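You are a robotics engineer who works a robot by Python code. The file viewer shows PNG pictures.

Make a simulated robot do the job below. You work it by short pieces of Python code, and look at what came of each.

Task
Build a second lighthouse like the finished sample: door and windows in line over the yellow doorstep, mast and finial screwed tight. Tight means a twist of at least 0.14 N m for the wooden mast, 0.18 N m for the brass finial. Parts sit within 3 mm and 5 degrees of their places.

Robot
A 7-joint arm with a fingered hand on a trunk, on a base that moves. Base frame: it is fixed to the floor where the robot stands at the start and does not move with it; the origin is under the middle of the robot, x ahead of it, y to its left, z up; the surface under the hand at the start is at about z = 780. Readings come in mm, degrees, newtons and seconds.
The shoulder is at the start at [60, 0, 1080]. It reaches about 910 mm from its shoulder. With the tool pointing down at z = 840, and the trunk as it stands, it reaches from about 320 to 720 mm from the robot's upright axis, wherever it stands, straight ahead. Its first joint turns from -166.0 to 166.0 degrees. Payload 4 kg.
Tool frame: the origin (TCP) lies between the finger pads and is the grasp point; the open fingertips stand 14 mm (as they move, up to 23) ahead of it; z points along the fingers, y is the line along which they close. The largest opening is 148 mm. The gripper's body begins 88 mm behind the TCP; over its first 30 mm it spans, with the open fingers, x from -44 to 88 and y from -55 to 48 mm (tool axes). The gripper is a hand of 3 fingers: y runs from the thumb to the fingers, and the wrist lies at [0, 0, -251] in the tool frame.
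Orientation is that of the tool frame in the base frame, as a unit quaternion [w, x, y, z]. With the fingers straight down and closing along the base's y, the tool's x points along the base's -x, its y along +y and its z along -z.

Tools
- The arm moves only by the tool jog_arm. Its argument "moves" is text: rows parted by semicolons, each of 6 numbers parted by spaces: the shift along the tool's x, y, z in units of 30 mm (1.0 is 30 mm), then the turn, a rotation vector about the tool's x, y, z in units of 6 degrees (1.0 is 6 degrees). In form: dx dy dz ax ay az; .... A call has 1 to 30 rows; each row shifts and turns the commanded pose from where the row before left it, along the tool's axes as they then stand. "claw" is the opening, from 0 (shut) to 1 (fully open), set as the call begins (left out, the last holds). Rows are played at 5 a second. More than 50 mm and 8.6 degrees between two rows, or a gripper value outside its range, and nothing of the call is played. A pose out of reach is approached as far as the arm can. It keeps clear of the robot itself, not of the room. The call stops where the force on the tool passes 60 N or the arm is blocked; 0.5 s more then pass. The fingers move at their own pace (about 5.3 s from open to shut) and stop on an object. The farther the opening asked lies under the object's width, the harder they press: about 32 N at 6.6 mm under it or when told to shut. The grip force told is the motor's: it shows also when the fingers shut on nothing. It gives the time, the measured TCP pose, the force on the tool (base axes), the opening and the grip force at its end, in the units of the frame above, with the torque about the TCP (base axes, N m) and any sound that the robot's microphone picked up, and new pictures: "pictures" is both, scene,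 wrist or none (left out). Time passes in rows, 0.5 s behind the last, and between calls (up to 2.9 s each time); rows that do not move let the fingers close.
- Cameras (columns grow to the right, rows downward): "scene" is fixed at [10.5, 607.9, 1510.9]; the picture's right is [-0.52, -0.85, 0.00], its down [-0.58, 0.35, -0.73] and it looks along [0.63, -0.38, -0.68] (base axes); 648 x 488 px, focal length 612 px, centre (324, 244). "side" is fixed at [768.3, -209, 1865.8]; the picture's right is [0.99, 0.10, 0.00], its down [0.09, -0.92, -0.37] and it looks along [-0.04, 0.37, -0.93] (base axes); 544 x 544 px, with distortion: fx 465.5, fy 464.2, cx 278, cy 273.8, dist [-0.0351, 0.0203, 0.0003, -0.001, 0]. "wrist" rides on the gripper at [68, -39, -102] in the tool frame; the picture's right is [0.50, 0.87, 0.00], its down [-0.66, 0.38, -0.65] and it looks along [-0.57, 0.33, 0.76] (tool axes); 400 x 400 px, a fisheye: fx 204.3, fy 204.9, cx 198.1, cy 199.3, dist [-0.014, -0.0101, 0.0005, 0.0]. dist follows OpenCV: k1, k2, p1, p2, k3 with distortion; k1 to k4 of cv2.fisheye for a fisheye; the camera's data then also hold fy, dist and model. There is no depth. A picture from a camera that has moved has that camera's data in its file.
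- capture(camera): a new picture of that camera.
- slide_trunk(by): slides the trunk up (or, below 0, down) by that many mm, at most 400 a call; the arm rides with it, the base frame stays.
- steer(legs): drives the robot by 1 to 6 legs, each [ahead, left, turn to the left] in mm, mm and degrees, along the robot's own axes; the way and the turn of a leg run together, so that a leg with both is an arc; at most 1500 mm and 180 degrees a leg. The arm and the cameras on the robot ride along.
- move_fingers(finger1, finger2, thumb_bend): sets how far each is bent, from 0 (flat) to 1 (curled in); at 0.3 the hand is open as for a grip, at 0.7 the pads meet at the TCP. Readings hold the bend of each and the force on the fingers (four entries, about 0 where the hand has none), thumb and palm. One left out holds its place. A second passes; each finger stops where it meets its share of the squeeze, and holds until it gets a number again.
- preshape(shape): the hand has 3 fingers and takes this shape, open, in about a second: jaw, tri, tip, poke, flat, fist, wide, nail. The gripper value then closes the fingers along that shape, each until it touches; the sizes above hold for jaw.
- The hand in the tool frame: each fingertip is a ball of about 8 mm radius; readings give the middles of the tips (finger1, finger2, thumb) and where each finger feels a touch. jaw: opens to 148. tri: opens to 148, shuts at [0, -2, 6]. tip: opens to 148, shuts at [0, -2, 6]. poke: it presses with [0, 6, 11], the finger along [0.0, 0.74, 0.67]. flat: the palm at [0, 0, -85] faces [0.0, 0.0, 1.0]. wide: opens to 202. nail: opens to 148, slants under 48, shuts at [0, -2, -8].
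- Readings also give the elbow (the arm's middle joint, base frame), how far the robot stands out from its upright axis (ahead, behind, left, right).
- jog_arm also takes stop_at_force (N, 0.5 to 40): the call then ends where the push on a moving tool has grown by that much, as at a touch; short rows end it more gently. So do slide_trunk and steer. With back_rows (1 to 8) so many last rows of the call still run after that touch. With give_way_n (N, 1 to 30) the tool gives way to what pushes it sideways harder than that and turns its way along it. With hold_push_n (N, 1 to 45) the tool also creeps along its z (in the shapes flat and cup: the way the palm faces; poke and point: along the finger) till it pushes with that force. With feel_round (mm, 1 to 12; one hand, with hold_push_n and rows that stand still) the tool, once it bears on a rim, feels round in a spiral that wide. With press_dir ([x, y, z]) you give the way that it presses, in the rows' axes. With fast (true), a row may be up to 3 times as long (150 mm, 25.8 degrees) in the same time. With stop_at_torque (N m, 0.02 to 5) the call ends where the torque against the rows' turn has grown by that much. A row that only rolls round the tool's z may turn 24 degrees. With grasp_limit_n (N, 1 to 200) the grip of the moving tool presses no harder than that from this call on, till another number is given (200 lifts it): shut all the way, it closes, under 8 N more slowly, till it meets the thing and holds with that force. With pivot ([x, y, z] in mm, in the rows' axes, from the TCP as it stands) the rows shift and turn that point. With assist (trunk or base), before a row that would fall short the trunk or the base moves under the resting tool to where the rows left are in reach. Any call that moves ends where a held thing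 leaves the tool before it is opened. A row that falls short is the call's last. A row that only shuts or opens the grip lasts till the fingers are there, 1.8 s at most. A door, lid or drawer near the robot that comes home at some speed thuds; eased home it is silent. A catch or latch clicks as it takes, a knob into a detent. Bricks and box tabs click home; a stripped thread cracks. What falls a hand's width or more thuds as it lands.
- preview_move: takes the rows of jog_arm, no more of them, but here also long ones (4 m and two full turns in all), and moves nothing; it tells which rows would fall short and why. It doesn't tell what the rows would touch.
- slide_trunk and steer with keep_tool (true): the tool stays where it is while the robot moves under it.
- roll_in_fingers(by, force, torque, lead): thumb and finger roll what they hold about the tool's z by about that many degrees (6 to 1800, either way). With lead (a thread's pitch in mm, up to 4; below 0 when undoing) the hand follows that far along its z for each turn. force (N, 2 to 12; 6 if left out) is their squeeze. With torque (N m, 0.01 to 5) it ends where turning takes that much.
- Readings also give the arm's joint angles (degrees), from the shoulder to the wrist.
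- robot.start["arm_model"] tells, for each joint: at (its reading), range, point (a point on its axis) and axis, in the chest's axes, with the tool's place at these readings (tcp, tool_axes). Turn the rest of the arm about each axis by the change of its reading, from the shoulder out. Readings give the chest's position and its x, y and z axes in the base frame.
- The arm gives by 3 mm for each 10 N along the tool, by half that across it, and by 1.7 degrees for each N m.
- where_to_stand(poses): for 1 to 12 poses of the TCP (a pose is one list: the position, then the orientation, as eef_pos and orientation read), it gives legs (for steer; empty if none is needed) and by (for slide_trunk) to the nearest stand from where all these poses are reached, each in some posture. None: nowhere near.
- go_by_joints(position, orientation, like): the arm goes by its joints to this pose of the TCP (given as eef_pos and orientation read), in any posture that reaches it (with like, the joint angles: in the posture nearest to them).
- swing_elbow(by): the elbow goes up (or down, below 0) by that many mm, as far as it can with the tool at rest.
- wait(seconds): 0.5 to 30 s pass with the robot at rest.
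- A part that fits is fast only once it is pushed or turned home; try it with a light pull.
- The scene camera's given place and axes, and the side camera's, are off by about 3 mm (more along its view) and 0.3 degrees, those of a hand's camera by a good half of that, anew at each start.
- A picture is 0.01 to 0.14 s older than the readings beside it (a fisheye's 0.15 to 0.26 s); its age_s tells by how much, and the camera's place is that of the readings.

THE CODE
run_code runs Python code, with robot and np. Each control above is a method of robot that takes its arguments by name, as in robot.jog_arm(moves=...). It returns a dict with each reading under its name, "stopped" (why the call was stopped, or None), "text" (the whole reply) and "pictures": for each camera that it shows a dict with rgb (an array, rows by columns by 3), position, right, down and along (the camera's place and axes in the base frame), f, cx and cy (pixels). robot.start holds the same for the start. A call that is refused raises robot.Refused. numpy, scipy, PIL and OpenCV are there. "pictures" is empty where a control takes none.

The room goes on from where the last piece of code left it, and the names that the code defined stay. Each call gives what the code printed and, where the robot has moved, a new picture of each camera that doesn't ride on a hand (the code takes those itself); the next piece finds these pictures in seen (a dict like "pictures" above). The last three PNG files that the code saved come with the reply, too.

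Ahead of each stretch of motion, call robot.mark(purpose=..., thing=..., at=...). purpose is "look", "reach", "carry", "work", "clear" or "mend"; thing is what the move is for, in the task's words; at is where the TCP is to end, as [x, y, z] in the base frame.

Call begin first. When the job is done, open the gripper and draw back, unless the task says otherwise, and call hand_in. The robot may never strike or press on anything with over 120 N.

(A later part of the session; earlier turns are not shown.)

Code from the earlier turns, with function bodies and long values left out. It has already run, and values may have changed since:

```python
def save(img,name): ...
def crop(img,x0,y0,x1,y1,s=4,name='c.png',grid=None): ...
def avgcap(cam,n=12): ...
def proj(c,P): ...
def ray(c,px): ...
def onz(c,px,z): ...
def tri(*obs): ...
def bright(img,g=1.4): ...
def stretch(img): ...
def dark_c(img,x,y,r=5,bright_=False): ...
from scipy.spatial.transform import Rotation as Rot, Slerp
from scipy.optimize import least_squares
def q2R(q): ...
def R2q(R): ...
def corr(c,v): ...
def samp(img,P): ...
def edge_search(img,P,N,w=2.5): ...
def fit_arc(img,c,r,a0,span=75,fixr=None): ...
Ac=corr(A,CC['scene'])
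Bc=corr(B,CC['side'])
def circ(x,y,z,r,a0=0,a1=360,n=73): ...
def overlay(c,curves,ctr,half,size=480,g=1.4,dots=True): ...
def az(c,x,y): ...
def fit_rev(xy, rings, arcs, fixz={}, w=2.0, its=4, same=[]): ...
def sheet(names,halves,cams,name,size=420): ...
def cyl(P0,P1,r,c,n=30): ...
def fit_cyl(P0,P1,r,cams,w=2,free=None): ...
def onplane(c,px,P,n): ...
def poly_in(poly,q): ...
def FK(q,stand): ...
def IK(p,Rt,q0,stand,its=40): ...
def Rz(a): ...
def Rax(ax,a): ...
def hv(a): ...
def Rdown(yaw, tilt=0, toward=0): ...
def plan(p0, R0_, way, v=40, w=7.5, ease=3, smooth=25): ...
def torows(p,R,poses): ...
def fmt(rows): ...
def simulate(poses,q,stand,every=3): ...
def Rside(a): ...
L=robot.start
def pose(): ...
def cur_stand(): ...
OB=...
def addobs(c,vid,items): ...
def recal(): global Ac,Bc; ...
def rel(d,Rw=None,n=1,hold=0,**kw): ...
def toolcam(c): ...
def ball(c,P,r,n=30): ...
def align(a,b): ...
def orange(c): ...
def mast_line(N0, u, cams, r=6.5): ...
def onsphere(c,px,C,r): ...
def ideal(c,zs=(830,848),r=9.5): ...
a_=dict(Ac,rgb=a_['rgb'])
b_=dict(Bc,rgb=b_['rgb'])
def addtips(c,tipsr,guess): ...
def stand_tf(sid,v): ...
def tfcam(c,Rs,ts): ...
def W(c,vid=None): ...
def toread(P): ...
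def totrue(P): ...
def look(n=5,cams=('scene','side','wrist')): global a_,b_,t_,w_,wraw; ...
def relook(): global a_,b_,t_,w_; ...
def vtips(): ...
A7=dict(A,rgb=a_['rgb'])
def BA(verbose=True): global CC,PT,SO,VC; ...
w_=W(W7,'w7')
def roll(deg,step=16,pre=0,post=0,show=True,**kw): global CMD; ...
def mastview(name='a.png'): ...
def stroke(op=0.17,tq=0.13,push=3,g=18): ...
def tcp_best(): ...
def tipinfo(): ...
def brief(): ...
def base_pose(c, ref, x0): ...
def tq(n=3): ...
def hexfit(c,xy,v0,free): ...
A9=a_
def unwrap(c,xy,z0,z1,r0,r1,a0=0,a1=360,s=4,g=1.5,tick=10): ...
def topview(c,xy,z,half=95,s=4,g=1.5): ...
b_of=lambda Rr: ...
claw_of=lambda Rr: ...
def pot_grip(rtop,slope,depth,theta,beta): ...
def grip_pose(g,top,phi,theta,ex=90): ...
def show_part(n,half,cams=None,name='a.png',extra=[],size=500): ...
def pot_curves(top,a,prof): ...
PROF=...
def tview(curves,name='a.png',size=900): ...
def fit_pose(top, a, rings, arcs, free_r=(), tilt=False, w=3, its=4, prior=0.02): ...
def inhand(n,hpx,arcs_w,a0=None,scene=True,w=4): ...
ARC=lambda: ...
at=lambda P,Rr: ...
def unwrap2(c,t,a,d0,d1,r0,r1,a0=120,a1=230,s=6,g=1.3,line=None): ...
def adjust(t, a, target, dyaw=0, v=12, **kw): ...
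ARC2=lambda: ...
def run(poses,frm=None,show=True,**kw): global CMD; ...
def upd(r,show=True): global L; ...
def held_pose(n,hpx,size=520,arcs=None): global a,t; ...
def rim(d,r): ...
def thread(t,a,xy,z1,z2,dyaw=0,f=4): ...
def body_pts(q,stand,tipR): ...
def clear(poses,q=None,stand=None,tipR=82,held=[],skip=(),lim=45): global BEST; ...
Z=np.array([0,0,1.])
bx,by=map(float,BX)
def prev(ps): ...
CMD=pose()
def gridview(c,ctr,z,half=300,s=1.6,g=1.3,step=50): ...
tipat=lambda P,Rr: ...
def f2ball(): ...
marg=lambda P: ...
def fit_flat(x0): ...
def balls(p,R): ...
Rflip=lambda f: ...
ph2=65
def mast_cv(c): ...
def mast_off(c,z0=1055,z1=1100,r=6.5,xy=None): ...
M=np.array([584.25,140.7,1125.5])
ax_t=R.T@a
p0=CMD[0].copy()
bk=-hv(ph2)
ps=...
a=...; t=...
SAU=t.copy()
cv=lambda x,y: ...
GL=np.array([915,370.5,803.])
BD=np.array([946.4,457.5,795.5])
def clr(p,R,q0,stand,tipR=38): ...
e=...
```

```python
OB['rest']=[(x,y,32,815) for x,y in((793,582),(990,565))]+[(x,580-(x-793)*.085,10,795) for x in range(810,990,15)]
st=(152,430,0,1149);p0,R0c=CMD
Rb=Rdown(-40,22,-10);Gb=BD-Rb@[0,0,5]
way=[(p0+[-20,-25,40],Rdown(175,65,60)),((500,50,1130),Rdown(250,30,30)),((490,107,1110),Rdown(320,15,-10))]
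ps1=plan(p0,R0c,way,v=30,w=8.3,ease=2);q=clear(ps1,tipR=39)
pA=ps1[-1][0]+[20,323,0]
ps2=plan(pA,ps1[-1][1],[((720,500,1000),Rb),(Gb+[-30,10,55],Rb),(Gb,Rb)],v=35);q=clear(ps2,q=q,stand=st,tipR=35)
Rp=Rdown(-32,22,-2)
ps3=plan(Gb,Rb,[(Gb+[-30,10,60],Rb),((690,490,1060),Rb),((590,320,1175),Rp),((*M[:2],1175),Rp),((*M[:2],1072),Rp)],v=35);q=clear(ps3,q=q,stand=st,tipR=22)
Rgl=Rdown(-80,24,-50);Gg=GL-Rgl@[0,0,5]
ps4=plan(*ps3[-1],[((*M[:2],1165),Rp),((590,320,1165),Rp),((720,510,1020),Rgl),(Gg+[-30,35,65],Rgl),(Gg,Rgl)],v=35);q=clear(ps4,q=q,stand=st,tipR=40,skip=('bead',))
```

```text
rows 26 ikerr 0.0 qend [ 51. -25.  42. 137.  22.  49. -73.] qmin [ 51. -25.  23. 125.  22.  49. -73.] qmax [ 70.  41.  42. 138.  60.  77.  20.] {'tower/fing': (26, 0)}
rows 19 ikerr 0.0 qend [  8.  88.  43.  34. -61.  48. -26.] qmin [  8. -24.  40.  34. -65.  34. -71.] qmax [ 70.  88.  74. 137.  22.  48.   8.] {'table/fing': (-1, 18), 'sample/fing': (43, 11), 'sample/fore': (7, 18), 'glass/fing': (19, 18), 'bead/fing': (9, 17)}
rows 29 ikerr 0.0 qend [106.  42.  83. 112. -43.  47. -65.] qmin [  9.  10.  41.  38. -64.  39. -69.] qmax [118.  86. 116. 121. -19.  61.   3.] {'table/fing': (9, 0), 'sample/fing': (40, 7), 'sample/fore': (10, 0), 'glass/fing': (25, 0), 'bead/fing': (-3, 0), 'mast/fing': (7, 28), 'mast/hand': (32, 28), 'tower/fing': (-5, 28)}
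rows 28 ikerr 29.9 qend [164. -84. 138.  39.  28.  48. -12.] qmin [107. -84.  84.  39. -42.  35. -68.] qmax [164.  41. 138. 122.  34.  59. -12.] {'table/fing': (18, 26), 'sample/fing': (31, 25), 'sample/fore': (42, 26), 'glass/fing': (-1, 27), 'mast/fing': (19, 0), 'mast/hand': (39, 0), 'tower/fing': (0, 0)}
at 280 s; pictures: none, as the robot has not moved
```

```python
def clear_q(qs,stand,tipR,lim=45):
    best={}
    for i,q in enumerate(qs):
        S,P,R=body_pts(q,stand,tipR);X=np.array([s[0] for s in S]);rr=np.array([s[1] for s in S])
        for n,cs in OB.items():
            v=np.min([np.hypot(np.maximum(np.hypot(X[:,0]-x,X[:,1]-y)-r,0),np.maximum(X[:,2]-z,0))-rr for x,y,r,z in cs])
            if n not in best or v<best[n][0]: best[n]=(round(float(v)),i)
    print({n:b for n,b in best.items() if b[0]<lim},[np.round(FK(q,stand)[0]) for q in qs[::4]])
Rb=Rdown(-10-150,22,-10);Gb=BD-Rb@[0,0,5]
for PA in([470,40,1100],[480,60,1000],[560,60,1200]):
    PA=np.array(PA,float);RA=Rdown(200,0,-10)
    qA,e=IK(PA,RA,[5,15,-5,110,0,50,65],cur_stand());print(np.round(qA),e)
    clear_q(np.linspace(L['joint angles'],qA,21),cur_stand(),39)
    for f in(.3,.6,1): clear_q([qA],(132+20*f,107+323*f,0,1149),39)
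    ps2=plan(PA+[20,323,0],RA,[((700,500,1000),Rb),(Gb+[-30,10,55],Rb),(Gb,Rb)],v=35);q=clear(ps2,q=qA,stand=st,tipR=35,skip=('bead',))
    Rp=Rdown(-2-150,22,-2)
    ps3=plan(Gb,Rb,[(Gb+[-30,10,60],Rb),((700,490,1060),Rb),((620,360,1200),Rp),((*M[:2],1175),Rp),((*M[:2],1072),Rp)],v=35);q=clear(ps3,q=q,stand=st,tipR=22,skip=('bead',))
    Rgl=Rdown(-50-150,24,-50);Gg=GL-Rgl@[0,0,5]
    ps4=plan(*ps3[-1],[((*M[:2],1165),Rp),((620,360,1190),Rp),((720,510,1020),Rgl),(Gg+[-30,35,65],Rgl),(Gg,Rgl)],v=35);q=clear(ps4,q=q,stand=st,tipR=40,skip=('bead',));print()
```

```text
[  7.  -8.  -6. 129.  -1.  58.  57.] 0.00044463054977989566
{'tower': (3, 3)} [array([ 550.,   70., 1063.]), array([ 510.,  102., 1041.]), array([ 476.,  104., 1031.]), array([ 458.,   86., 1038.]), array([ 458.,   61., 1061.]), array([ 470.,   40., 1100.])]
{'mast': (41, 0), 'tower': (31, 0)} [array([ 476.,  138., 1099.])]
{} [array([ 482.,  235., 1099.])]
{} [array([ 490.,  364., 1099.])]
rows 20 ikerr 0.0 qend [ -2.  84.   7.  34. -17.  41.  82.] qmin [-12.  -7.  -5.  34. -19.  22.  58.] qmax [  7.  84.   7. 129.  -0.  57.  98.] {'table/fing': (-1, 19), 'sample/fing': (42, 12), 'sample/fore': (31, 19), 'glass/fing': (19, 19)}
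rows 29 ikerr 0.0 qend [ 29.  15. -19. 112.  31.  42.  -6.] qmin [ -7.  -6. -21.  39. -18.  27.  -6.] qmax [ 29.  81.   6. 116.  31.  56.  93.] {'table/fing': (9, 0), 'sample/fing': (40, 7), 'sample/fore': (35, 0), 'glass/fing': (25, 0), 'mast/fing': (7, 28), 'mast/hand': (32, 28), 'tower/fing': (-5, 28)}
rows 29 ikerr 0.0 qend [ -0.  81.   5.  39. -32.  49. 129.] qmin [-16.  -5. -21.  39. -34.  40.  -5.] qmax [ 29.  81.   7. 116.  30.  54. 151.] {'table/fing': (5, 28), 'sample/fing': (26, 28), 'sample/fore': (14, 28), 'glass/fing': (2, 27), 'mast/fing': (19, 0), 'mast/hand': (39, 0), 'tower/fing': (0, 0)}

[  5.   5.  -4. 137.   1.  38.  60.] 0.0028795620774239583
{'mast': (25, 20), 'tower': (0, 3)} [array([ 550.,   70., 1063.]), array([ 505.,  111., 1018.]), array([466., 115., 987.]), array([448.,  96., 974.]), array([454.,  73., 979.]), array([ 480.,   60., 1000.])]
{'mast': (27, 0), 'tower': (-11, 0)} [array([486., 158., 999.])]
{} [array([492., 255., 999.])]
{} [array([500., 384., 999.])]
rows 19 ikerr 0.0 qend [ -3.  84.   3.  34. -12.  41.  80.] qmin [-16.   5.  -5.  34. -15.  22.  61.] qmax [  5.  84.   3. 137.   0.  41.  94.] {'table/fing': (-1, 18), 'sample/fing': (42, 11), 'sample/fore': (34, 18), 'glass/fing': (19, 18)}
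rows 29 ikerr 0.0 qend [ 25.  15. -24. 112.  33.  43.  -8.] qmin [-11.  -6. -26.  38. -14.  27.  -8.] qmax [ 25.  81.   3. 116.  33.  56.  91.] {'table/fing': (9, 0), 'sample/fing': (40, 7), 'sample/fore': (37, 0), 'glass/fing': (25, 0), 'mast/fing': (7, 28), 'mast/hand': (32, 28), 'tower/fing': (-5, 28)}
rows 29 ikerr 0.0 qend [ -1.  81.   1.  39. -27.  48. 128.] qmin [-20.  -5. -27.  39. -30.  40.  -7.] qmax [ 24.  81.   1. 116.  32.  54. 148.] {'table/fing': (5, 28), 'sample/fing': (26, 28), 'sample/fore': (17, 28), 'glass/fing': (2, 27), 'mast/fing': (19, 0), 'mast/hand': (39, 0), 'tower/fing': (0, 0)}

[  4.   2.  -4. 101.   0.  77.  63.] 0.005532369322067335
{'mast': (41, 3), 'tower': (-1, 6)} [array([ 550.,   70., 1063.]), array([ 532.,   92., 1054.]), array([ 523.,   94., 1059.]), array([ 527.,   83., 1083.]), array([ 542.,   70., 1130.]), array([ 560.,   60., 1200.])]
{} [array([ 566.,  158., 1199.])]
{} [array([ 572.,  255., 1199.])]
{} [array([ 580.,  384., 1199.])]
rows 20 ikerr 0.0 qend [ -2.  84.   5.  34. -15.  41.  81.] qmin [-13.   2.  -3.  34. -18.  22.  63.] qmax [  3.  84.   5. 116.   0.  76.  96.] {'table/fing': (-1, 19), 'sample/fing': (42, 12), 'sample/fore': (32, 19), 'glass/fing': (19, 19)}
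rows 29 ikerr 0.0 qend [ 28.  15. -21. 112.  32.  42.  -7.] qmin [ -9.  -6. -23.  38. -16.  27.  -7.] qmax [ 28.  81.   5. 116.  32.  56.  92.] {'table/fing': (9, 0), 'sample/fing': (40, 7), 'sample/fore': (36, 0), 'glass/fing': (25, 0), 'mast/fing': (7, 28), 'mast/hand': (32, 28), 'tower/fing': (-5, 28)}
rows 29 ikerr 0.0 qend [ -1.  81.   4.  39. -30.  48. 129.] qmin [-18.  -5. -23.  39. -33.  40.  -6.] qmax [ 27.  81.   5. 116.  31.  54. 150.] {'table/fing': (5, 28), 'sample/fing': (26, 28), 'sample/fore': (15, 28), 'glass/fing': (2, 27), 'mast/fing': (19, 0), 'mast/hand': (39, 0), 'tower/fing': (0, 0)}
at 280 s; pictures: none, as the robot has not moved
```

```python
ps1=plan(*CMD,[(p0+[-18,-35,35],Rdown(160,80,60)),((530,20,1190),Rdown(175,50,55))],v=32,w=8,ease=2);q=clear(ps1,tipR=39)
PA=np.array([570,90,1215.]);RA=Rdown(200,5,-10)
qA,e=IK(PA,RA,[-12,5,-28,100,0,75,65],cur_stand());print(np.round(qA),e,FK(qA,cur_stand())[2][3])
clear_q(np.linspace(q,qA,21),cur_stand(),39,70)
for f in(.15,.3,.6,1): clear_q([qA],(132+20*f,107+323*f,0,1149),39,70)
ps2=plan(PA+[20,323,0],RA,[((730,500,1000),Rb),(Gb+[-30,10,55],Rb),(Gb,Rb)],v=35);q=clear(ps2,q=qA,stand=st,tipR=35,skip=('bead',))
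```

```text
rows 9 ikerr 0.0 qend [ 71.   0.  24. 121.  50.  79.  29.] qmin [ 67.   0.  23. 121.  50.  78.  17.] qmax [ 72.  41.  24. 127.  61.  79.  29.] {'tower/fing': (30, 0)}
[-20.  -1. -22. 101.  -1.  75.  68.] 0.00011698334709291873 [ 224.056  104.364 1487.569]
{} [array([ 530.,   20., 1190.]), array([ 527.,   44., 1181.]), array([ 528.,   59., 1177.]), array([ 535.,   68., 1181.]), array([ 549.,   77., 1194.]), array([ 570.,   90., 1215.])]
{} [array([ 573.,  140., 1214.])]
{} [array([ 576.,  188., 1214.])]
{} [array([ 582.,  285., 1214.])]
{} [array([ 590.,  415., 1214.])]
rows 20 ikerr 0.0 qend [ -7.  84. -10.  34.   6.  41.  74.] qmin [-25.  -0. -22.  34.  -1.  24.  69.] qmax [ -7.  84. -10. 110.   6.  73.  80.] {'table/fing': (-1, 19), 'sample/fing': (44, 12), 'sample/fore': (41, 19), 'glass/fing': (19, 19)}
at 280 s; pictures: none, as the robot has not moved
```

```python
def quat(R): x,y,z,w=Rot.from_matrix(R).as_quat();return [float(w),float(x),float(y),float(z)]
fl=lambda P:[float(x) for x in P]
robot.mark(purpose='clear',thing='saucer',at=fl(ps1[-1][0]))
r=run(ps1,frm=CMD,claw=0.36)
robot.mark(purpose='reach',thing='yellow bead',at=fl(Gb))
r=upd(robot.go_by_joints(position=fl(PA),orientation=quat(RA),like=fl(qA)))
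assert not r['stopped']
r=upd(robot.steer(legs=[[18,323,0]]));CMD=pose();print(cur_stand(),L['stands out'])
look()
save(overlay(w_,[circ(*BD[:2],807,7.5),circ(*GL[:2],824,22),circ(*GL[:2],781,22),circ(*M,2.5)],w_['position']+100*w_['along'],200,800),'b.png')
```

```text
t 281.8 stop  | p [530.0, 18.2, 1191.3] F [0.3, 0.2, 0.3] T [0.02, 0.0, -0.02] open 53.1 grip 0.0 
  bend [0.55, 0.56, 0.56] ff [0.0, 0.0, 0.1, 0.0, 0.1, 0.0] tips [[30.6, 17.2, 6.0], [-30.6, 17.0, 6.4], [0.1, -33.7, 5.8]] 
  q [69.8, 0.2, 22.8, 120.5, 49.7, 79.0, 28.9] {}
  err [ 0.  -1.8  1.3] [ 0.116  0.053 -0.137]
t 284.6 stop  | p [569.3, 90.4, 1215.0] F [0.1, -0.2, -0.8] T [-0.05, 0.03, 0.03] open 53.0 grip 0.1 
  bend [0.55, 0.56, 0.56] ff [0.0, 0.0, 0.0, 0.0, 0.0, 0.1] tips [[30.6, 17.2, 6.0], [-30.6, 17.0, 6.4], [0.1, -33.7, 5.8]] 
  q [-13.7, -0.8, -15.3, 101.1, -0.9, 74.9, 68.2] {}
t 287.4 stop  | p [590.3, 406.8, 1214.8] F [-0.1, 0.2, -0.5] T [-0.02, -0.01, -0.01] open 53.0 grip 0.1 
  bend [0.55, 0.56, 0.56] ff [0.0, 0.0, 0.0, 0.1, 0.0, 0.0] tips [[30.6, 17.2, 6.0], [-30.6, 17.0, 6.4], [0.1, -33.7, 5.8]] 
  q [-13.6, -0.8, -15.2, 101.2, -0.8, 74.8, 68.1] {}
(152.5, 425.2, np.float64(-0.44689801725728706), 1150.5) [506.0, 336.0, 333.0, 301.0]
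at 287 s; pictures: scene, side, b.png
```

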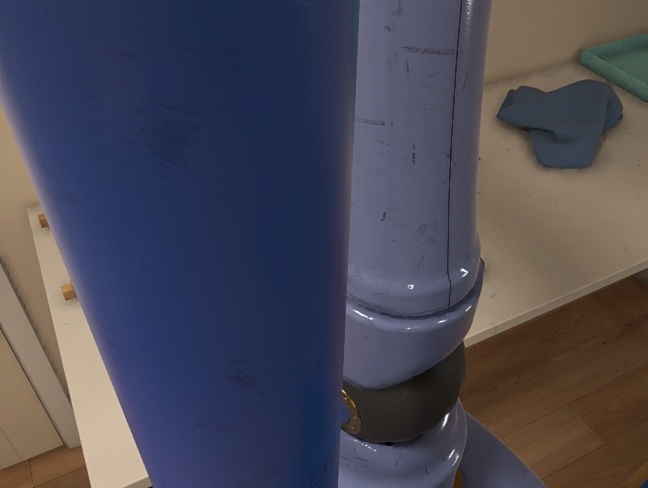

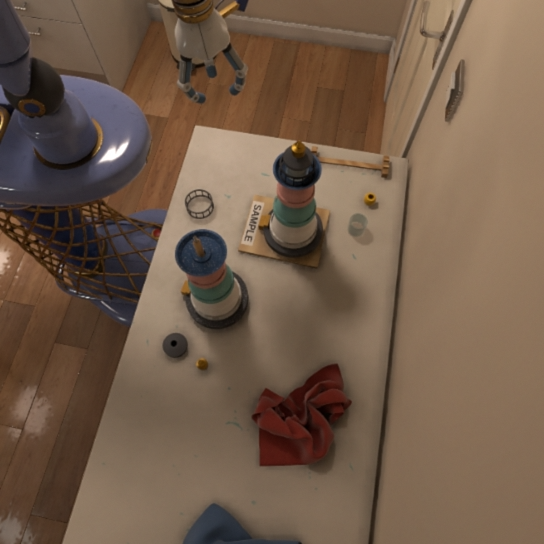

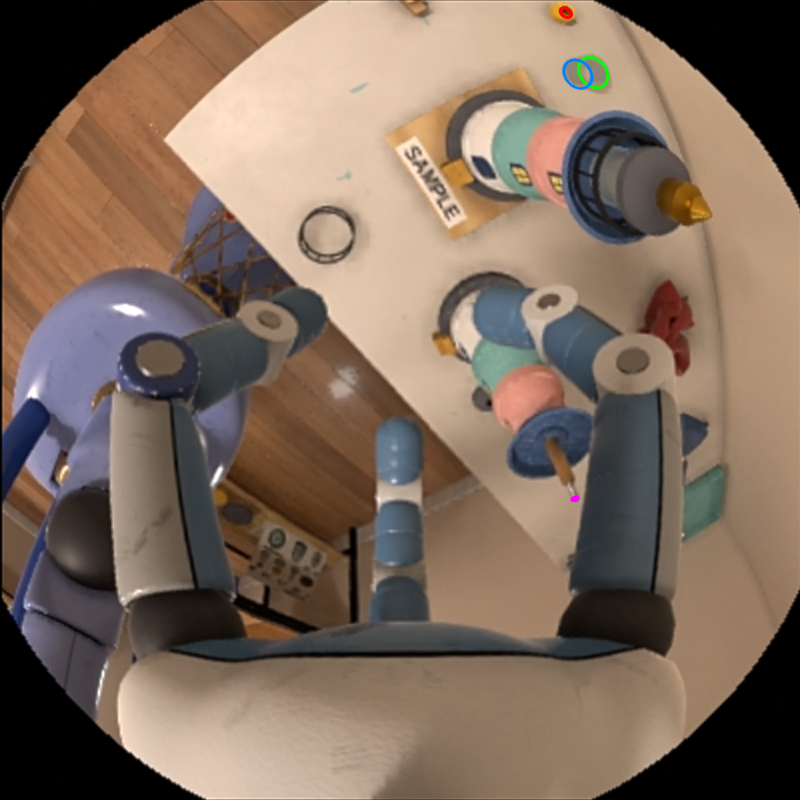

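```python
WS=w_
Rb=Rdown(-5-150,22,-5);BD=np.array([946.4,457.5,793.7]);Gb=BD-Rb@[0,0,5.3+3]
pre=Gb-Rb@[0,0,42]
ps=plan(*CMD,[((640,480,1130),Rdown(203,12,-5)),((760,495,980),Rb),(pre,Rb)],v=36,ease=3);q=clear(ps+[(Gb,Rb)],tipR=30,skip=('bead',))
r=run(ps,frm=CMD,claw=0.27)
look(cams=('side','wrist'));p,R=tcp_best()
bead_cv=lambda c,P,a=Z:pot_curves(P,a,[(-13,7.5),(-13,10.5),(0,16),(13,10.5)])
gl_cv=lambda P,a=Z:pot_curves(P,a,[(0,22),(0,19.5),(44,22)])
save(np.hstack([overlay(c,bead_cv(c,BD),BD,h,520,g=1.5) for c,h in((Ac,18),(b_,15),(w_,40))]),'b.png')
save(np.hstack([overlay(c,gl_cv(np.r_[GL[:2],824.7]),GL,h,520,g=1.5) for c,h in((Ac,25),(b_,18),(w_,50))]),'c.png')
```

```text
rows 19 ikerr 0.0 qend [-6. 82. -5. 37.  1. 39. 70.] qmin [-19.  -0. -15.  37.  -2.  23.  69.] qmax [ -6.  82.  -5. 110.   1.  73.  76.] {'table/fing': (1, 18), 'sample/fing': (41, 11), 'sample/fore': (32, 18), 'glass/fing': (15, 18)}
t 291.3 stop  | p [925.3, 459.5, 840.4] F [1.1, 0.0, -0.3] T [0.02, 0.01, -0.01] open 40.7 grip 0.1 
  bend [0.59, 0.59, 0.59] ff [0.0, 0.1, 0.0, 0.0, 0.0, 0.1] tips [[24.0, 13.5, 6.4], [-23.9, 14.0, 5.9], [-0.3, -27.1, 5.9]] 
  q [-6.6, 72.1, -5.1, 51.1, 1.8, 35.5, 69.1] {}
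  err [-2.329  0.358  0.063] [-0.059  0.36   0.141]
at 291 s; pictures: scene, side, b.png, c.png
```

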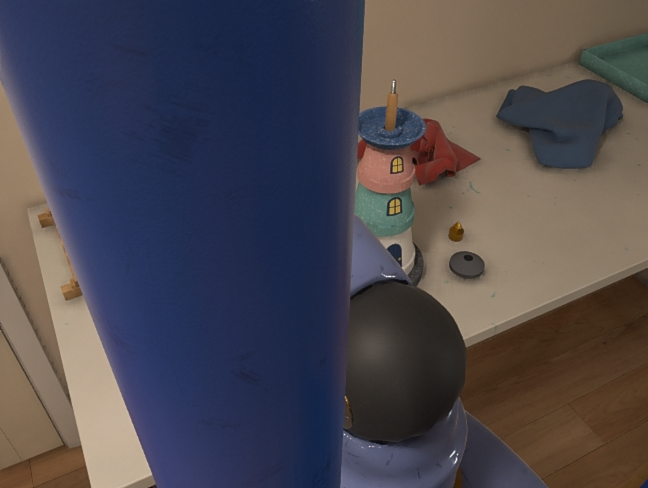

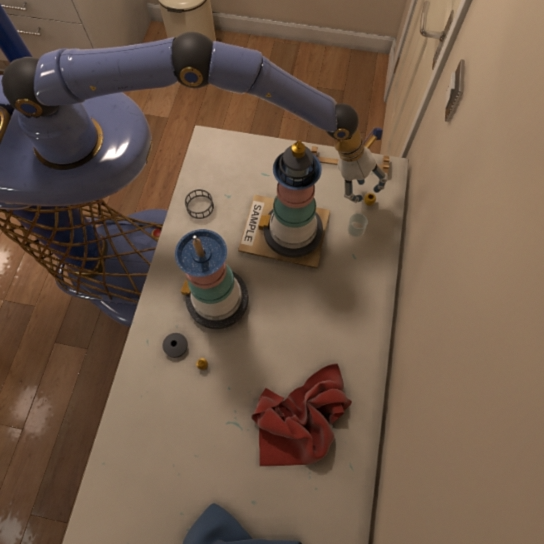

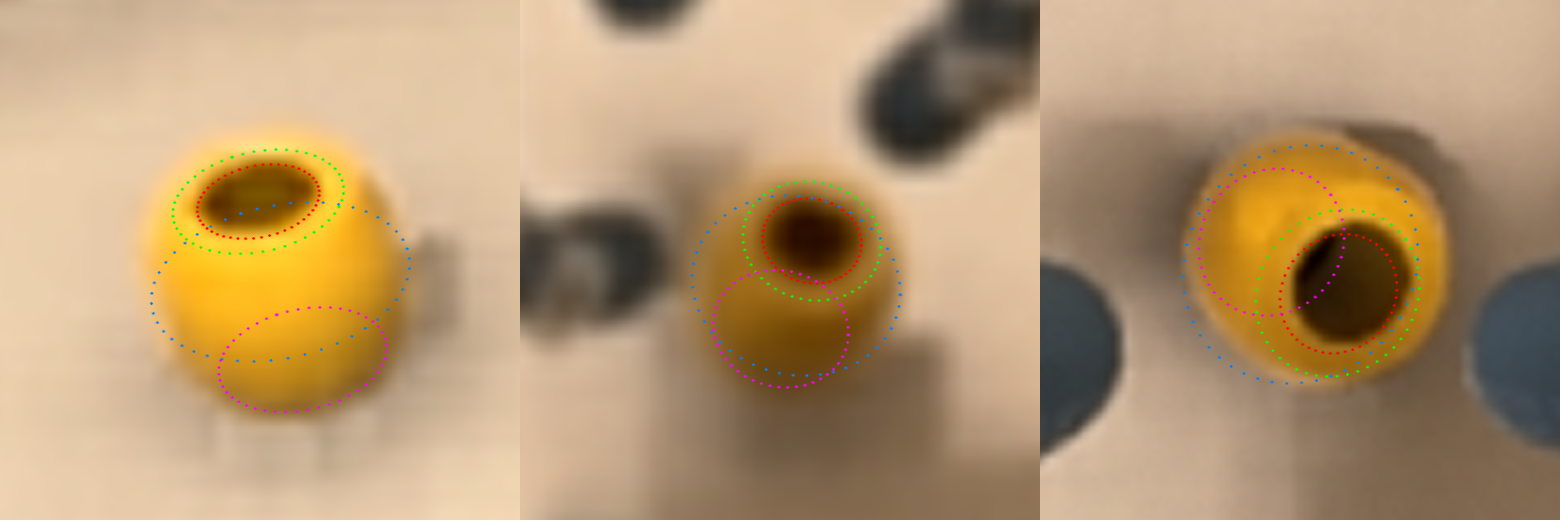

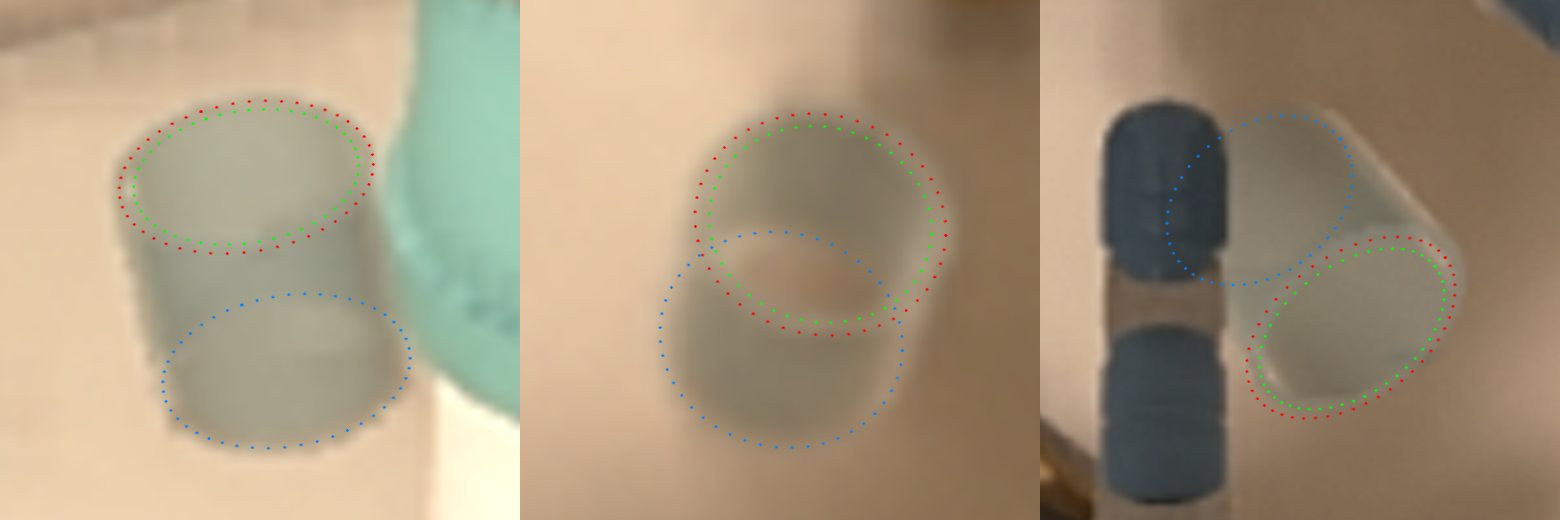

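```python
hp=dark_c(w_['rgb'],*(proj(w_,BD+[0,0,13])[0]+[2,-2]),14);hb=dark_c(b_['rgb'],*proj(b_,BD+[0,0,13])[0],4)
print(tri((w_,hp),(b_,hb)),onz(w_,hp,807),p,pose()[0],w_['position']-R@t_['position'])
pw=w_['position']-R@t_['position'];Bw=onz(w_,hp,807+(pw-p)[2]);Bt=R.T@(Bw-pw);print(Bt,p+R@Bt)
BD2=p+R@Bt-[0,0,13.3];Gb=BD2-Rb@[0,0,5.3+3.2];d=Gb-p;print(d)
r=run(plan(*CMD,[(CMD[0]+d,None)],v=5,ease=0),frm=CMD,stop_at_force=3)
look(cams=('side','wrist'));p,R=tcp_best();print(p-Gb,balls(p,R))
save(np.hstack([overlay(c,bead_cv(c,BD2)+[ball(c,k,8) for k in balls(p,R)],BD,h,600,g=1.5) for c,h in((b_,20),(w_,80))]),'b.png')
```

```text
(array([947.11 , 457.708, 806.579]), [array([-0.78,  0.54]), array([0.29, 0.01])]) [947.806 457.832 807.   ] [926.151 459.238 840.1  ] [925.3 459.5 840.4] [927.064 458.925 839.829]
[ 6.456  3.031 38.442] [946.926 458.013 807.   ]
[ 17.603  -0.947 -38.518]
t 293.6 stop  | p [944.1, 459.4, 800.8] F [0.1, -0.1, -0.4] T [0.01, 0.03, 0.0] open 40.7 grip 0.1 
  bend [0.59, 0.59, 0.59] ff [0.0, 0.0, 0.0, 0.1, 0.1, 0.0] tips [[24.0, 13.5, 6.4], [-23.9, 14.0, 5.9], [-0.3, -27.1, 5.9]] 
  q [-5.8, 82.8, -5.2, 35.8, 2.0, 40.1, 69.2] {}
  err [-1.132  1.205 -1.019] [-0.041  0.229  0.172]
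[0.391 0.027 0.192] [array([974.107, 456.122, 808.081]), array([929.963, 432.994, 791.295]), array([934.225, 484.883, 791.186])]
at 294 s; pictures: scene, side, b.png
```

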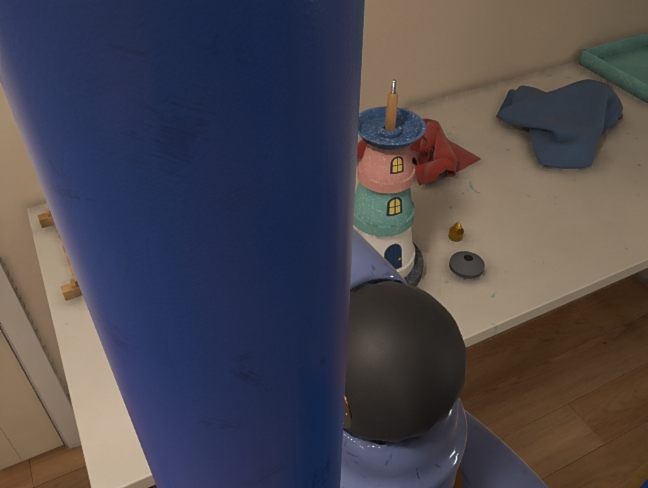

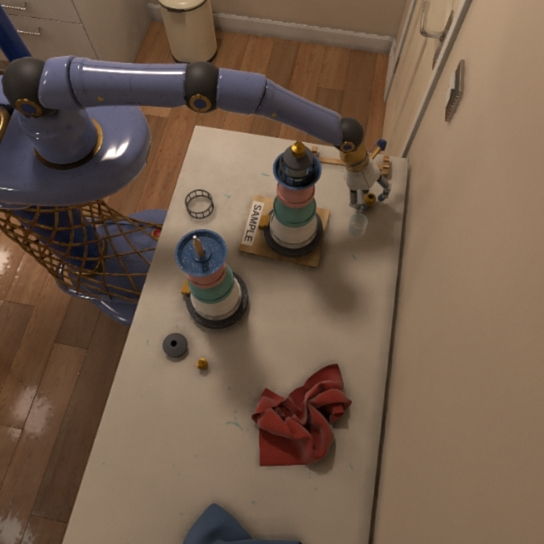

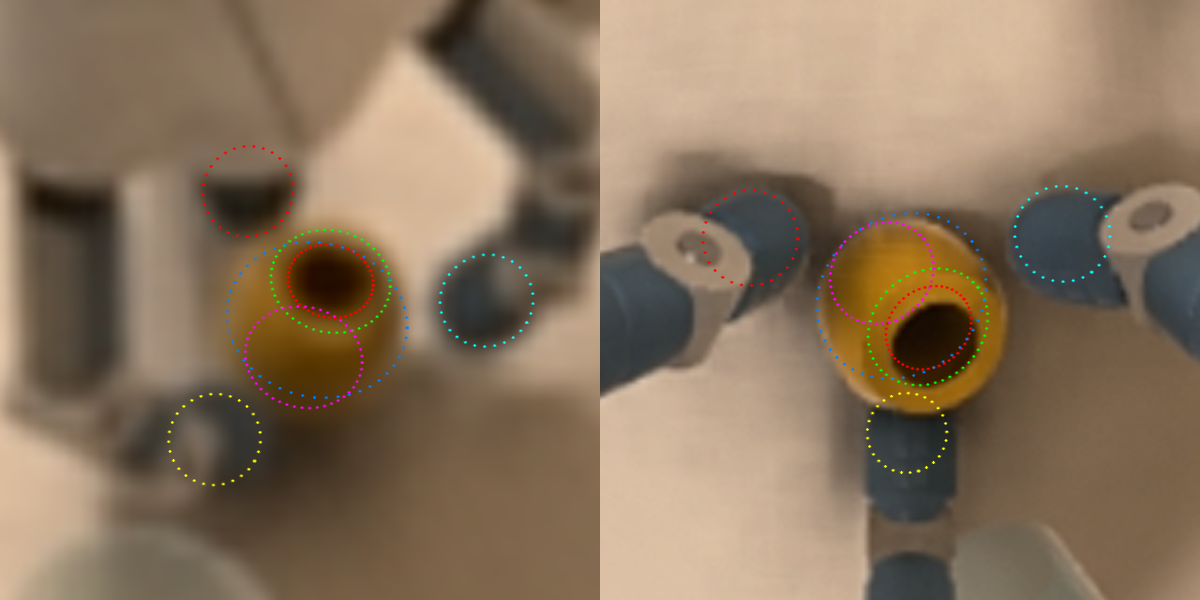

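```python
r=upd(robot.jog_arm(moves='0 0 0 0 0 0; 0 0 0 0 0 0',claw=0.05,grasp_limit_n=8))
robot.mark(purpose='carry',thing='yellow bead',at=fl([*M[:2],1073]))
r=run(plan(*CMD,[(CMD[0]+[-8,0,25],None)],v=10,ease=1),frm=CMD)
look(cams=('side','wrist'));p,R=tcp_best();t=p+R@[0,0,8.5]
save(np.hstack([overlay(c,bead_cv(c,t)+[ball(c,k,8) for k in balls(p,R)],t,h,600,g=1.5) for c,h in((b_,20),(w_,80))]),'b.png')
```

```text
t 294.8 stop  | p [944.2, 459.5, 801.0] F [0.3, 0.3, -0.1] T [-0.01, 0.0, 0.02] open 26.6 grip 8.1 
  bend [0.63, 0.63, 0.62] ff [7.0, 7.2, 0.0, 0.0, 6.3, 0.0] tips [[18.3, 10.2, 5.9], [-18.4, 9.2, 7.2], [0.1, -21.3, 7.1]] 
  q [-5.9, 82.7, -5.2, 35.9, 2.0, 40.0, 69.2] {'mean force': [-0.12, 0.24, 0.76], 'touch': [[13.5, 8.4, 6.3], [-12.7, 7.3, 6.9], [-0.2, -16.5, 7.1]]}
t 295.9 stop  | p [936.1, 459.8, 826.4] F [0.3, -0.9, 0.8] T [-0.01, 0.01, 0.04] open 26.9 grip 8.1 
  bend [0.63, 0.63, 0.62] ff [6.8, 7.0, 0.0, 0.0, 6.2, 0.0] tips [[18.4, 9.5, 5.0], [-18.4, 9.2, 7.2], [0.1, -21.3, 7.1]] 
  q [-6.3, 76.3, -5.3, 44.7, 2.1, 37.5, 69.0] {'touch': [[12.9, 8.4, 6.0], [-12.7, 6.2, 6.5], [0.0, -16.4, 7.2]]}
  err [-1.132  1.605 -0.419] [-0.017  0.119  0.179]
at 296 s; pictures: scene, side, b.png
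```

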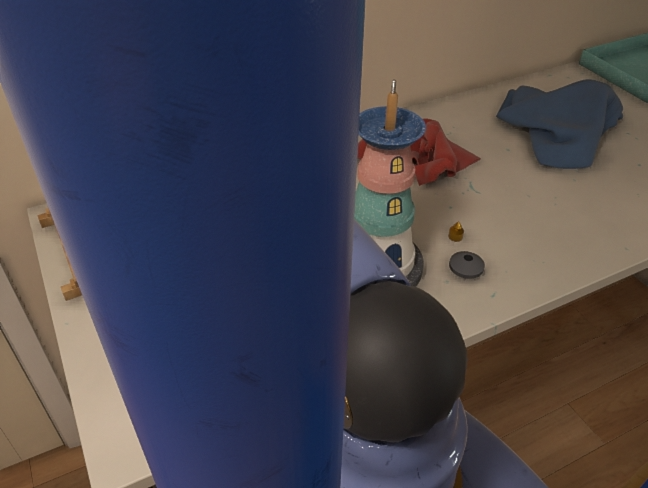

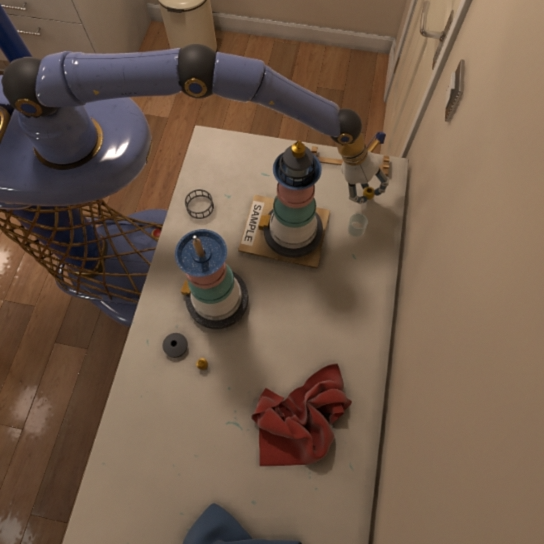

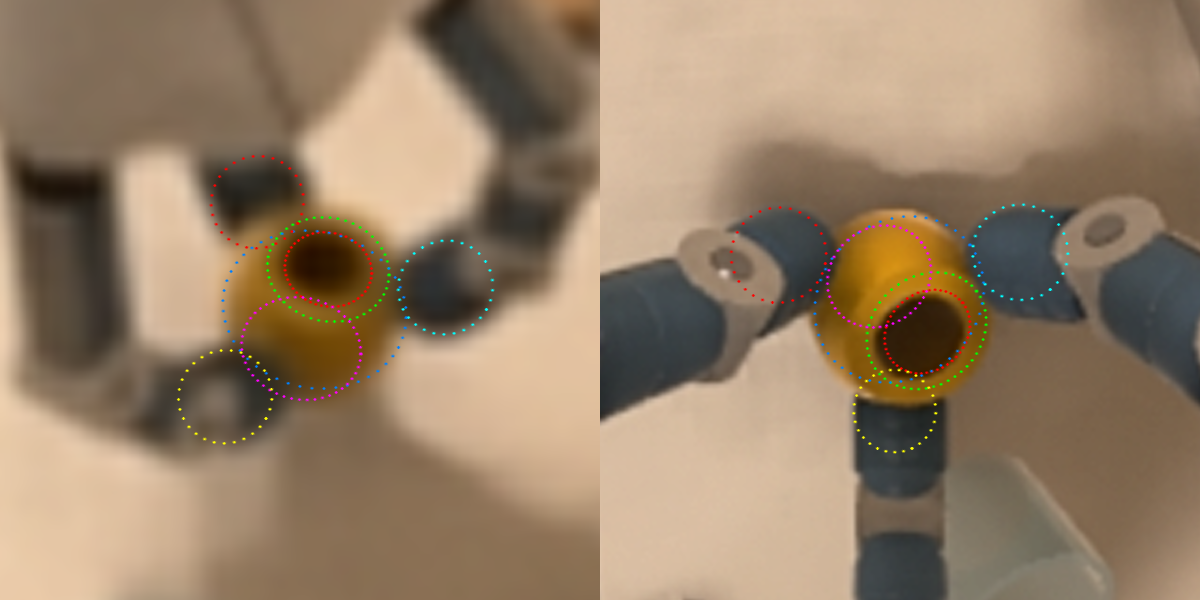

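```python
def bead_tool(show=True):
    im=t_['rgb'].astype(float);c0=np.array([0,0,8.]);a0=ax_t
    # outline of the ball-like body (in the tool frame) and the top hole
    prof=[(z,np.sqrt(16**2-(z*.87)**2)) for z in np.linspace(-13.3,13.3,15)]
    def outline(c0,a):
        P=proj(t_,np.concatenate(pot_curves(c0,a,prof)));an=np.radians(np.arange(0,360,6));N=np.c_[np.cos(an),np.sin(an)];i=(P@N.T).argmax(0);return P[i],N
    def get(v): a=a0+np.array([v[3],v[4],0]);return v[:3],a/np.linalg.norm(a)
    v=np.r_[c0,0,0]
    for it in range(4):
        P,N=outline(*get(v));an=np.arange(0,360,6);ok=((an>235)&(an<300))|((an>0)&(an<180))
        E,g=edge_search(t_['rgb'],P,N,3 if it<2 else 1.5)
        H=proj(t_,pot_curves(*get(v),[(-13.3,7.5)])[0]);NH=H-H.mean(0);NH/=np.linalg.norm(NH,axis=1)[:,None];EH,gh=edge_search(t_['rgb'],H,NH,3 if it<2 else 1.5)
        f=lambda v:np.r_[((outline(*get(v))[0]-E)*N).sum(1)[ok&(g>4)],((proj(t_,pot_curves(*get(v),[(-13.3,7.5)])[0])-EH)*NH).sum(1),v[:2]*3]
        s=least_squares(f,v,loss='soft_l1',f_scale=.3);v=s.x
    return *get(v),np.sqrt(np.mean(s.fun**2))
ax_t=R.T@Z;top_t,ax_t,e=bead_tool();print(top_t,ax_t,R@ax_t,e);OB.pop('bead',None)
Rv=align(R@ax_t,Z)@CMD[1];Rp=Rz(0)@Rv
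way=[(CMD[0]+[-45,12,60],CMD[1]),((720,495,1030),Rv),((615,420,1165),Rv),at((585,260,1170),Rp),at((*M[:2],1170),Rp),at((*M[:2],1150),Rp)]
ps=plan(*CMD,way,v=32,ease=3,smooth=15);q=clear(ps,tipR=22,held=[(top_t,17)])
r=run(ps,frm=CMD)
look();p,R=tcp_best();top_t,ax_t,e=bead_tool();t=p+R@top_t;a=R@ax_t;print(top_t,ax_t,t,a,e)
save(np.hstack([overlay(c,bead_cv(c,t,a)+mast_cv(c),t-[0,0,20],h,520,g=1.4) for c,h in((a_,50),(b_,30),(w_,70))]),'b.png')
```

```text
[ 0.835 -1.461  6.375] [ 0.259  0.145 -0.955] [-0.081  0.011  0.997] 0.7507349617387875
rows 28 ikerr 0.0 qend [  9.  12. -38. 101.  22.  58.   8.] qmin [-18.  -5. -39.  47.  -3.  29.   8.] qmax [  9.  75.  -5. 116.  22.  60.  75.] {'table/fing': (34, 0), 'table/held': (29, 0), 'sample/fing': (40, 6), 'sample/fore': (44, 0), 'glass/fing': (31, 0), 'mast/fing': (18, 27), 'mast/held': (7, 27)}
t 302.0 stop  | p [581.9, 139.9, 1157.1] F [0.3, 0.0, 0.5] T [0.0, 0.03, -0.01] open 26.8 grip 7.9 
  bend [0.63, 0.63, 0.62] ff [6.8, 7.0, 0.0, 0.0, 6.5, 0.0] tips [[17.7, 10.0, 6.3], [-18.4, 9.2, 7.2], [0.1, -21.3, 7.1]] 
  q [9.6, 11.4, -38.2, 101.4, 22.0, 58.3, 8.2] {'touch': [[13.0, 8.6, 6.0], [-12.6, 7.0, 6.8], [-0.2, -14.7, 7.0]]}
  err [-0.317  0.735  1.019] [-0.088  0.016  0.15 ]
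[ 0.843 -1.427  5.907] [ 0.295  0.167 -0.941] [ 584.414  141.928 1152.095] [ 0.044 -0.003  0.999] 0.7482298529751342
at 302 s; pictures: scene, side, b.png
```

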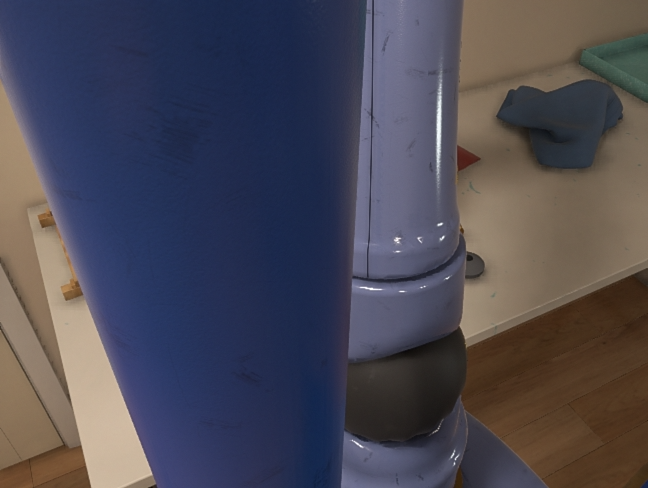

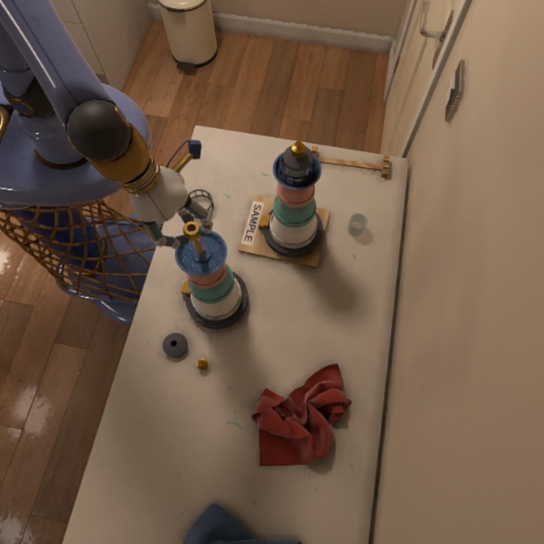

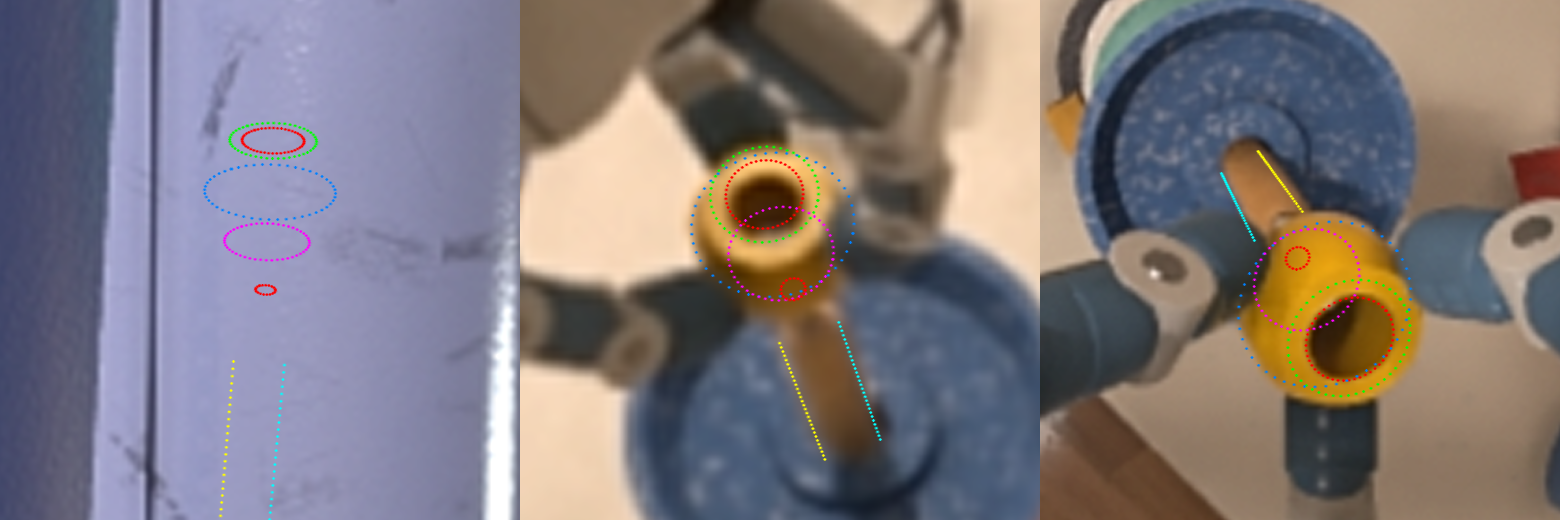

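```python
def tie(arcs=((0,354),)):
    # shift the wrist camera so that it sees the saucer where the fixed cameras do
    global w_
    t,a,rs,e=fit_pose(SAU,Z,PROF['saucer'],[(w_,1,*k) for k in arcs],w=3)
    d=SAU-t;u=SAU-w_['position'];u/=np.linalg.norm(u);d-=0.7*(d@u)*u;w_=dict(w_);w_['position']=w_['position']+d;print('tie',SAU-t,d,e)
tie(((75,290),))
prof=[(z,16-3*(z/13)**2) for z in np.linspace(-13,13,15)]
def outline(c,c0,a,an):
    P=proj(c,np.concatenate(pot_curves(c0,a,prof)));an=np.radians(an);N=np.c_[np.cos(an),np.sin(an)];return P[(P@N.T).argmax(0)],N
def get(v): a=np.array([v[3],v[4],1]);return v[:3],a/np.linalg.norm(a)
def yel(c):
    f=c['rgb'].astype(float);y=np.clip((f[...,0]-f[...,2])/(f[...,0]+f[...,2]+1),0,1)*255;return np.dstack([y,y,y])
v=np.r_[t,0,0];AN={0:np.arange(0,360,6),1:np.r_[90:200:8,230:290:8]}
for it in range(4):
    D=[]
    for k,c in enumerate((w_,b_)):
        P,N=outline(c,*get(v),AN[k]);E,g=edge_search(yel(c) if k==0 else c['rgb'],P,N,2.5 if k==0 else 1.5)
        H=proj(c,pot_curves(*get(v),[(-13,7.5)])[0]);NH=H-H.mean(0);NH/=np.linalg.norm(NH,axis=1)[:,None];EH,gh=edge_search(c['rgb'],H,NH,2);D.append((c,AN[k],N,E,NH,EH))
    f=lambda v:np.concatenate([np.r_[((outline(c,*get(v),an)[0]-E)*N).sum(1),((proj(c,pot_curves(*get(v),[(-13,7.5)])[0])-EH)*NH).sum(1)] for c,an,N,E,NH,EH in D])
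    s=least_squares(f,v,loss='soft_l1',f_scale=.3,x_scale=[1,1,1,.05,.05]);v=s.x
t,a=get(v);print(t,a,np.sqrt(np.mean(s.fun**2)),R.T@(t-p),mast_off(b_,1060,1100),mast_off(w_,1060,1100))
save(np.hstack([overlay(c,[outline(c,t,a,np.arange(0,360,5))[0]][:0]+pot_curves(t,a,[(-13,7.5),(-13,13),(0,16),(13,13)])+mast_cv(c),t-[0,0,10],h,600,g=1.4) for c,h in((b_,25),(w_,55))]),'b.png')
```

```text
tie [-1.434 -1.468 -2.928] [-1.343 -0.818 -0.729] 0.4150188551498064
[ 583.581  139.983 1149.921] [0.035 0.02  0.999] 1.0733435552103419 [-1.271 -0.324  7.781] (array([0.885, 0.466, 0.   ]), array([0.74, 1.09]), np.float64(0.92)) (array([-0.991,  0.132,  0.   ]), array([ 0.54, -0.7 ]), np.float64(-0.08))
at 302 s; pictures: b.png
```

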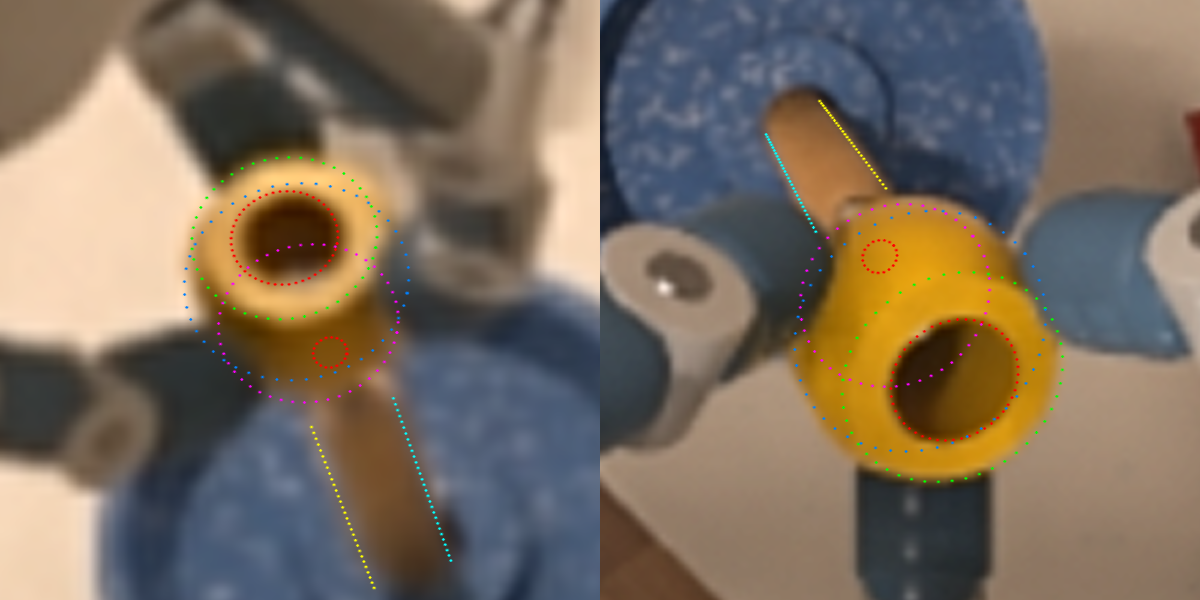

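```python
M=np.array([584.45,141.1,1125.5]);top_t=R.T@(t-p);ax_t=R.T@a
r=thread(t,a,M[:2],1132,1066,f=3)
look(cams=('side','wrist'));p,R=tcp_best();t=p+R@top_t;a=R@ax_t;print(t,a)
save(np.hstack([overlay(c,pot_curves(t,a,[(-13,7.5),(-13,13),(0,16),(13,13)])+mast_cv(c),t,h,600,g=1.4) for c,h in((b_,35),(w_,120))]),'b.png')
```

```text
t 306.5 stop stopped in row 18: the force on the tool changed by as much as was ask | p [582.6, 141.5, 1074.2] F [0.0, -0.3, 2.6] T [-0.02, -0.02, -0.01] open 27.1 grip 8.4 
  bend [0.63, 0.63, 0.62] ff [8.0, 7.5, 0.0, 0.1, 6.4, 0.0] tips [[17.7, 10.0, 6.3], [-18.4, 9.2, 7.2], [0.1, -21.3, 7.1]] 
  q [14.3, 16.6, -34.8, 111.1, 33.1, 46.3, -3.5] {'touch': [[14.1, 7.8, 6.4], [-12.7, 6.7, 6.7], [0.2, -15.2, 7.4]]}
[ 584.059  140.487 1067.254] [ 0.002 -0.001  1.   ]
at 307 s; pictures: scene, side, b.png
```

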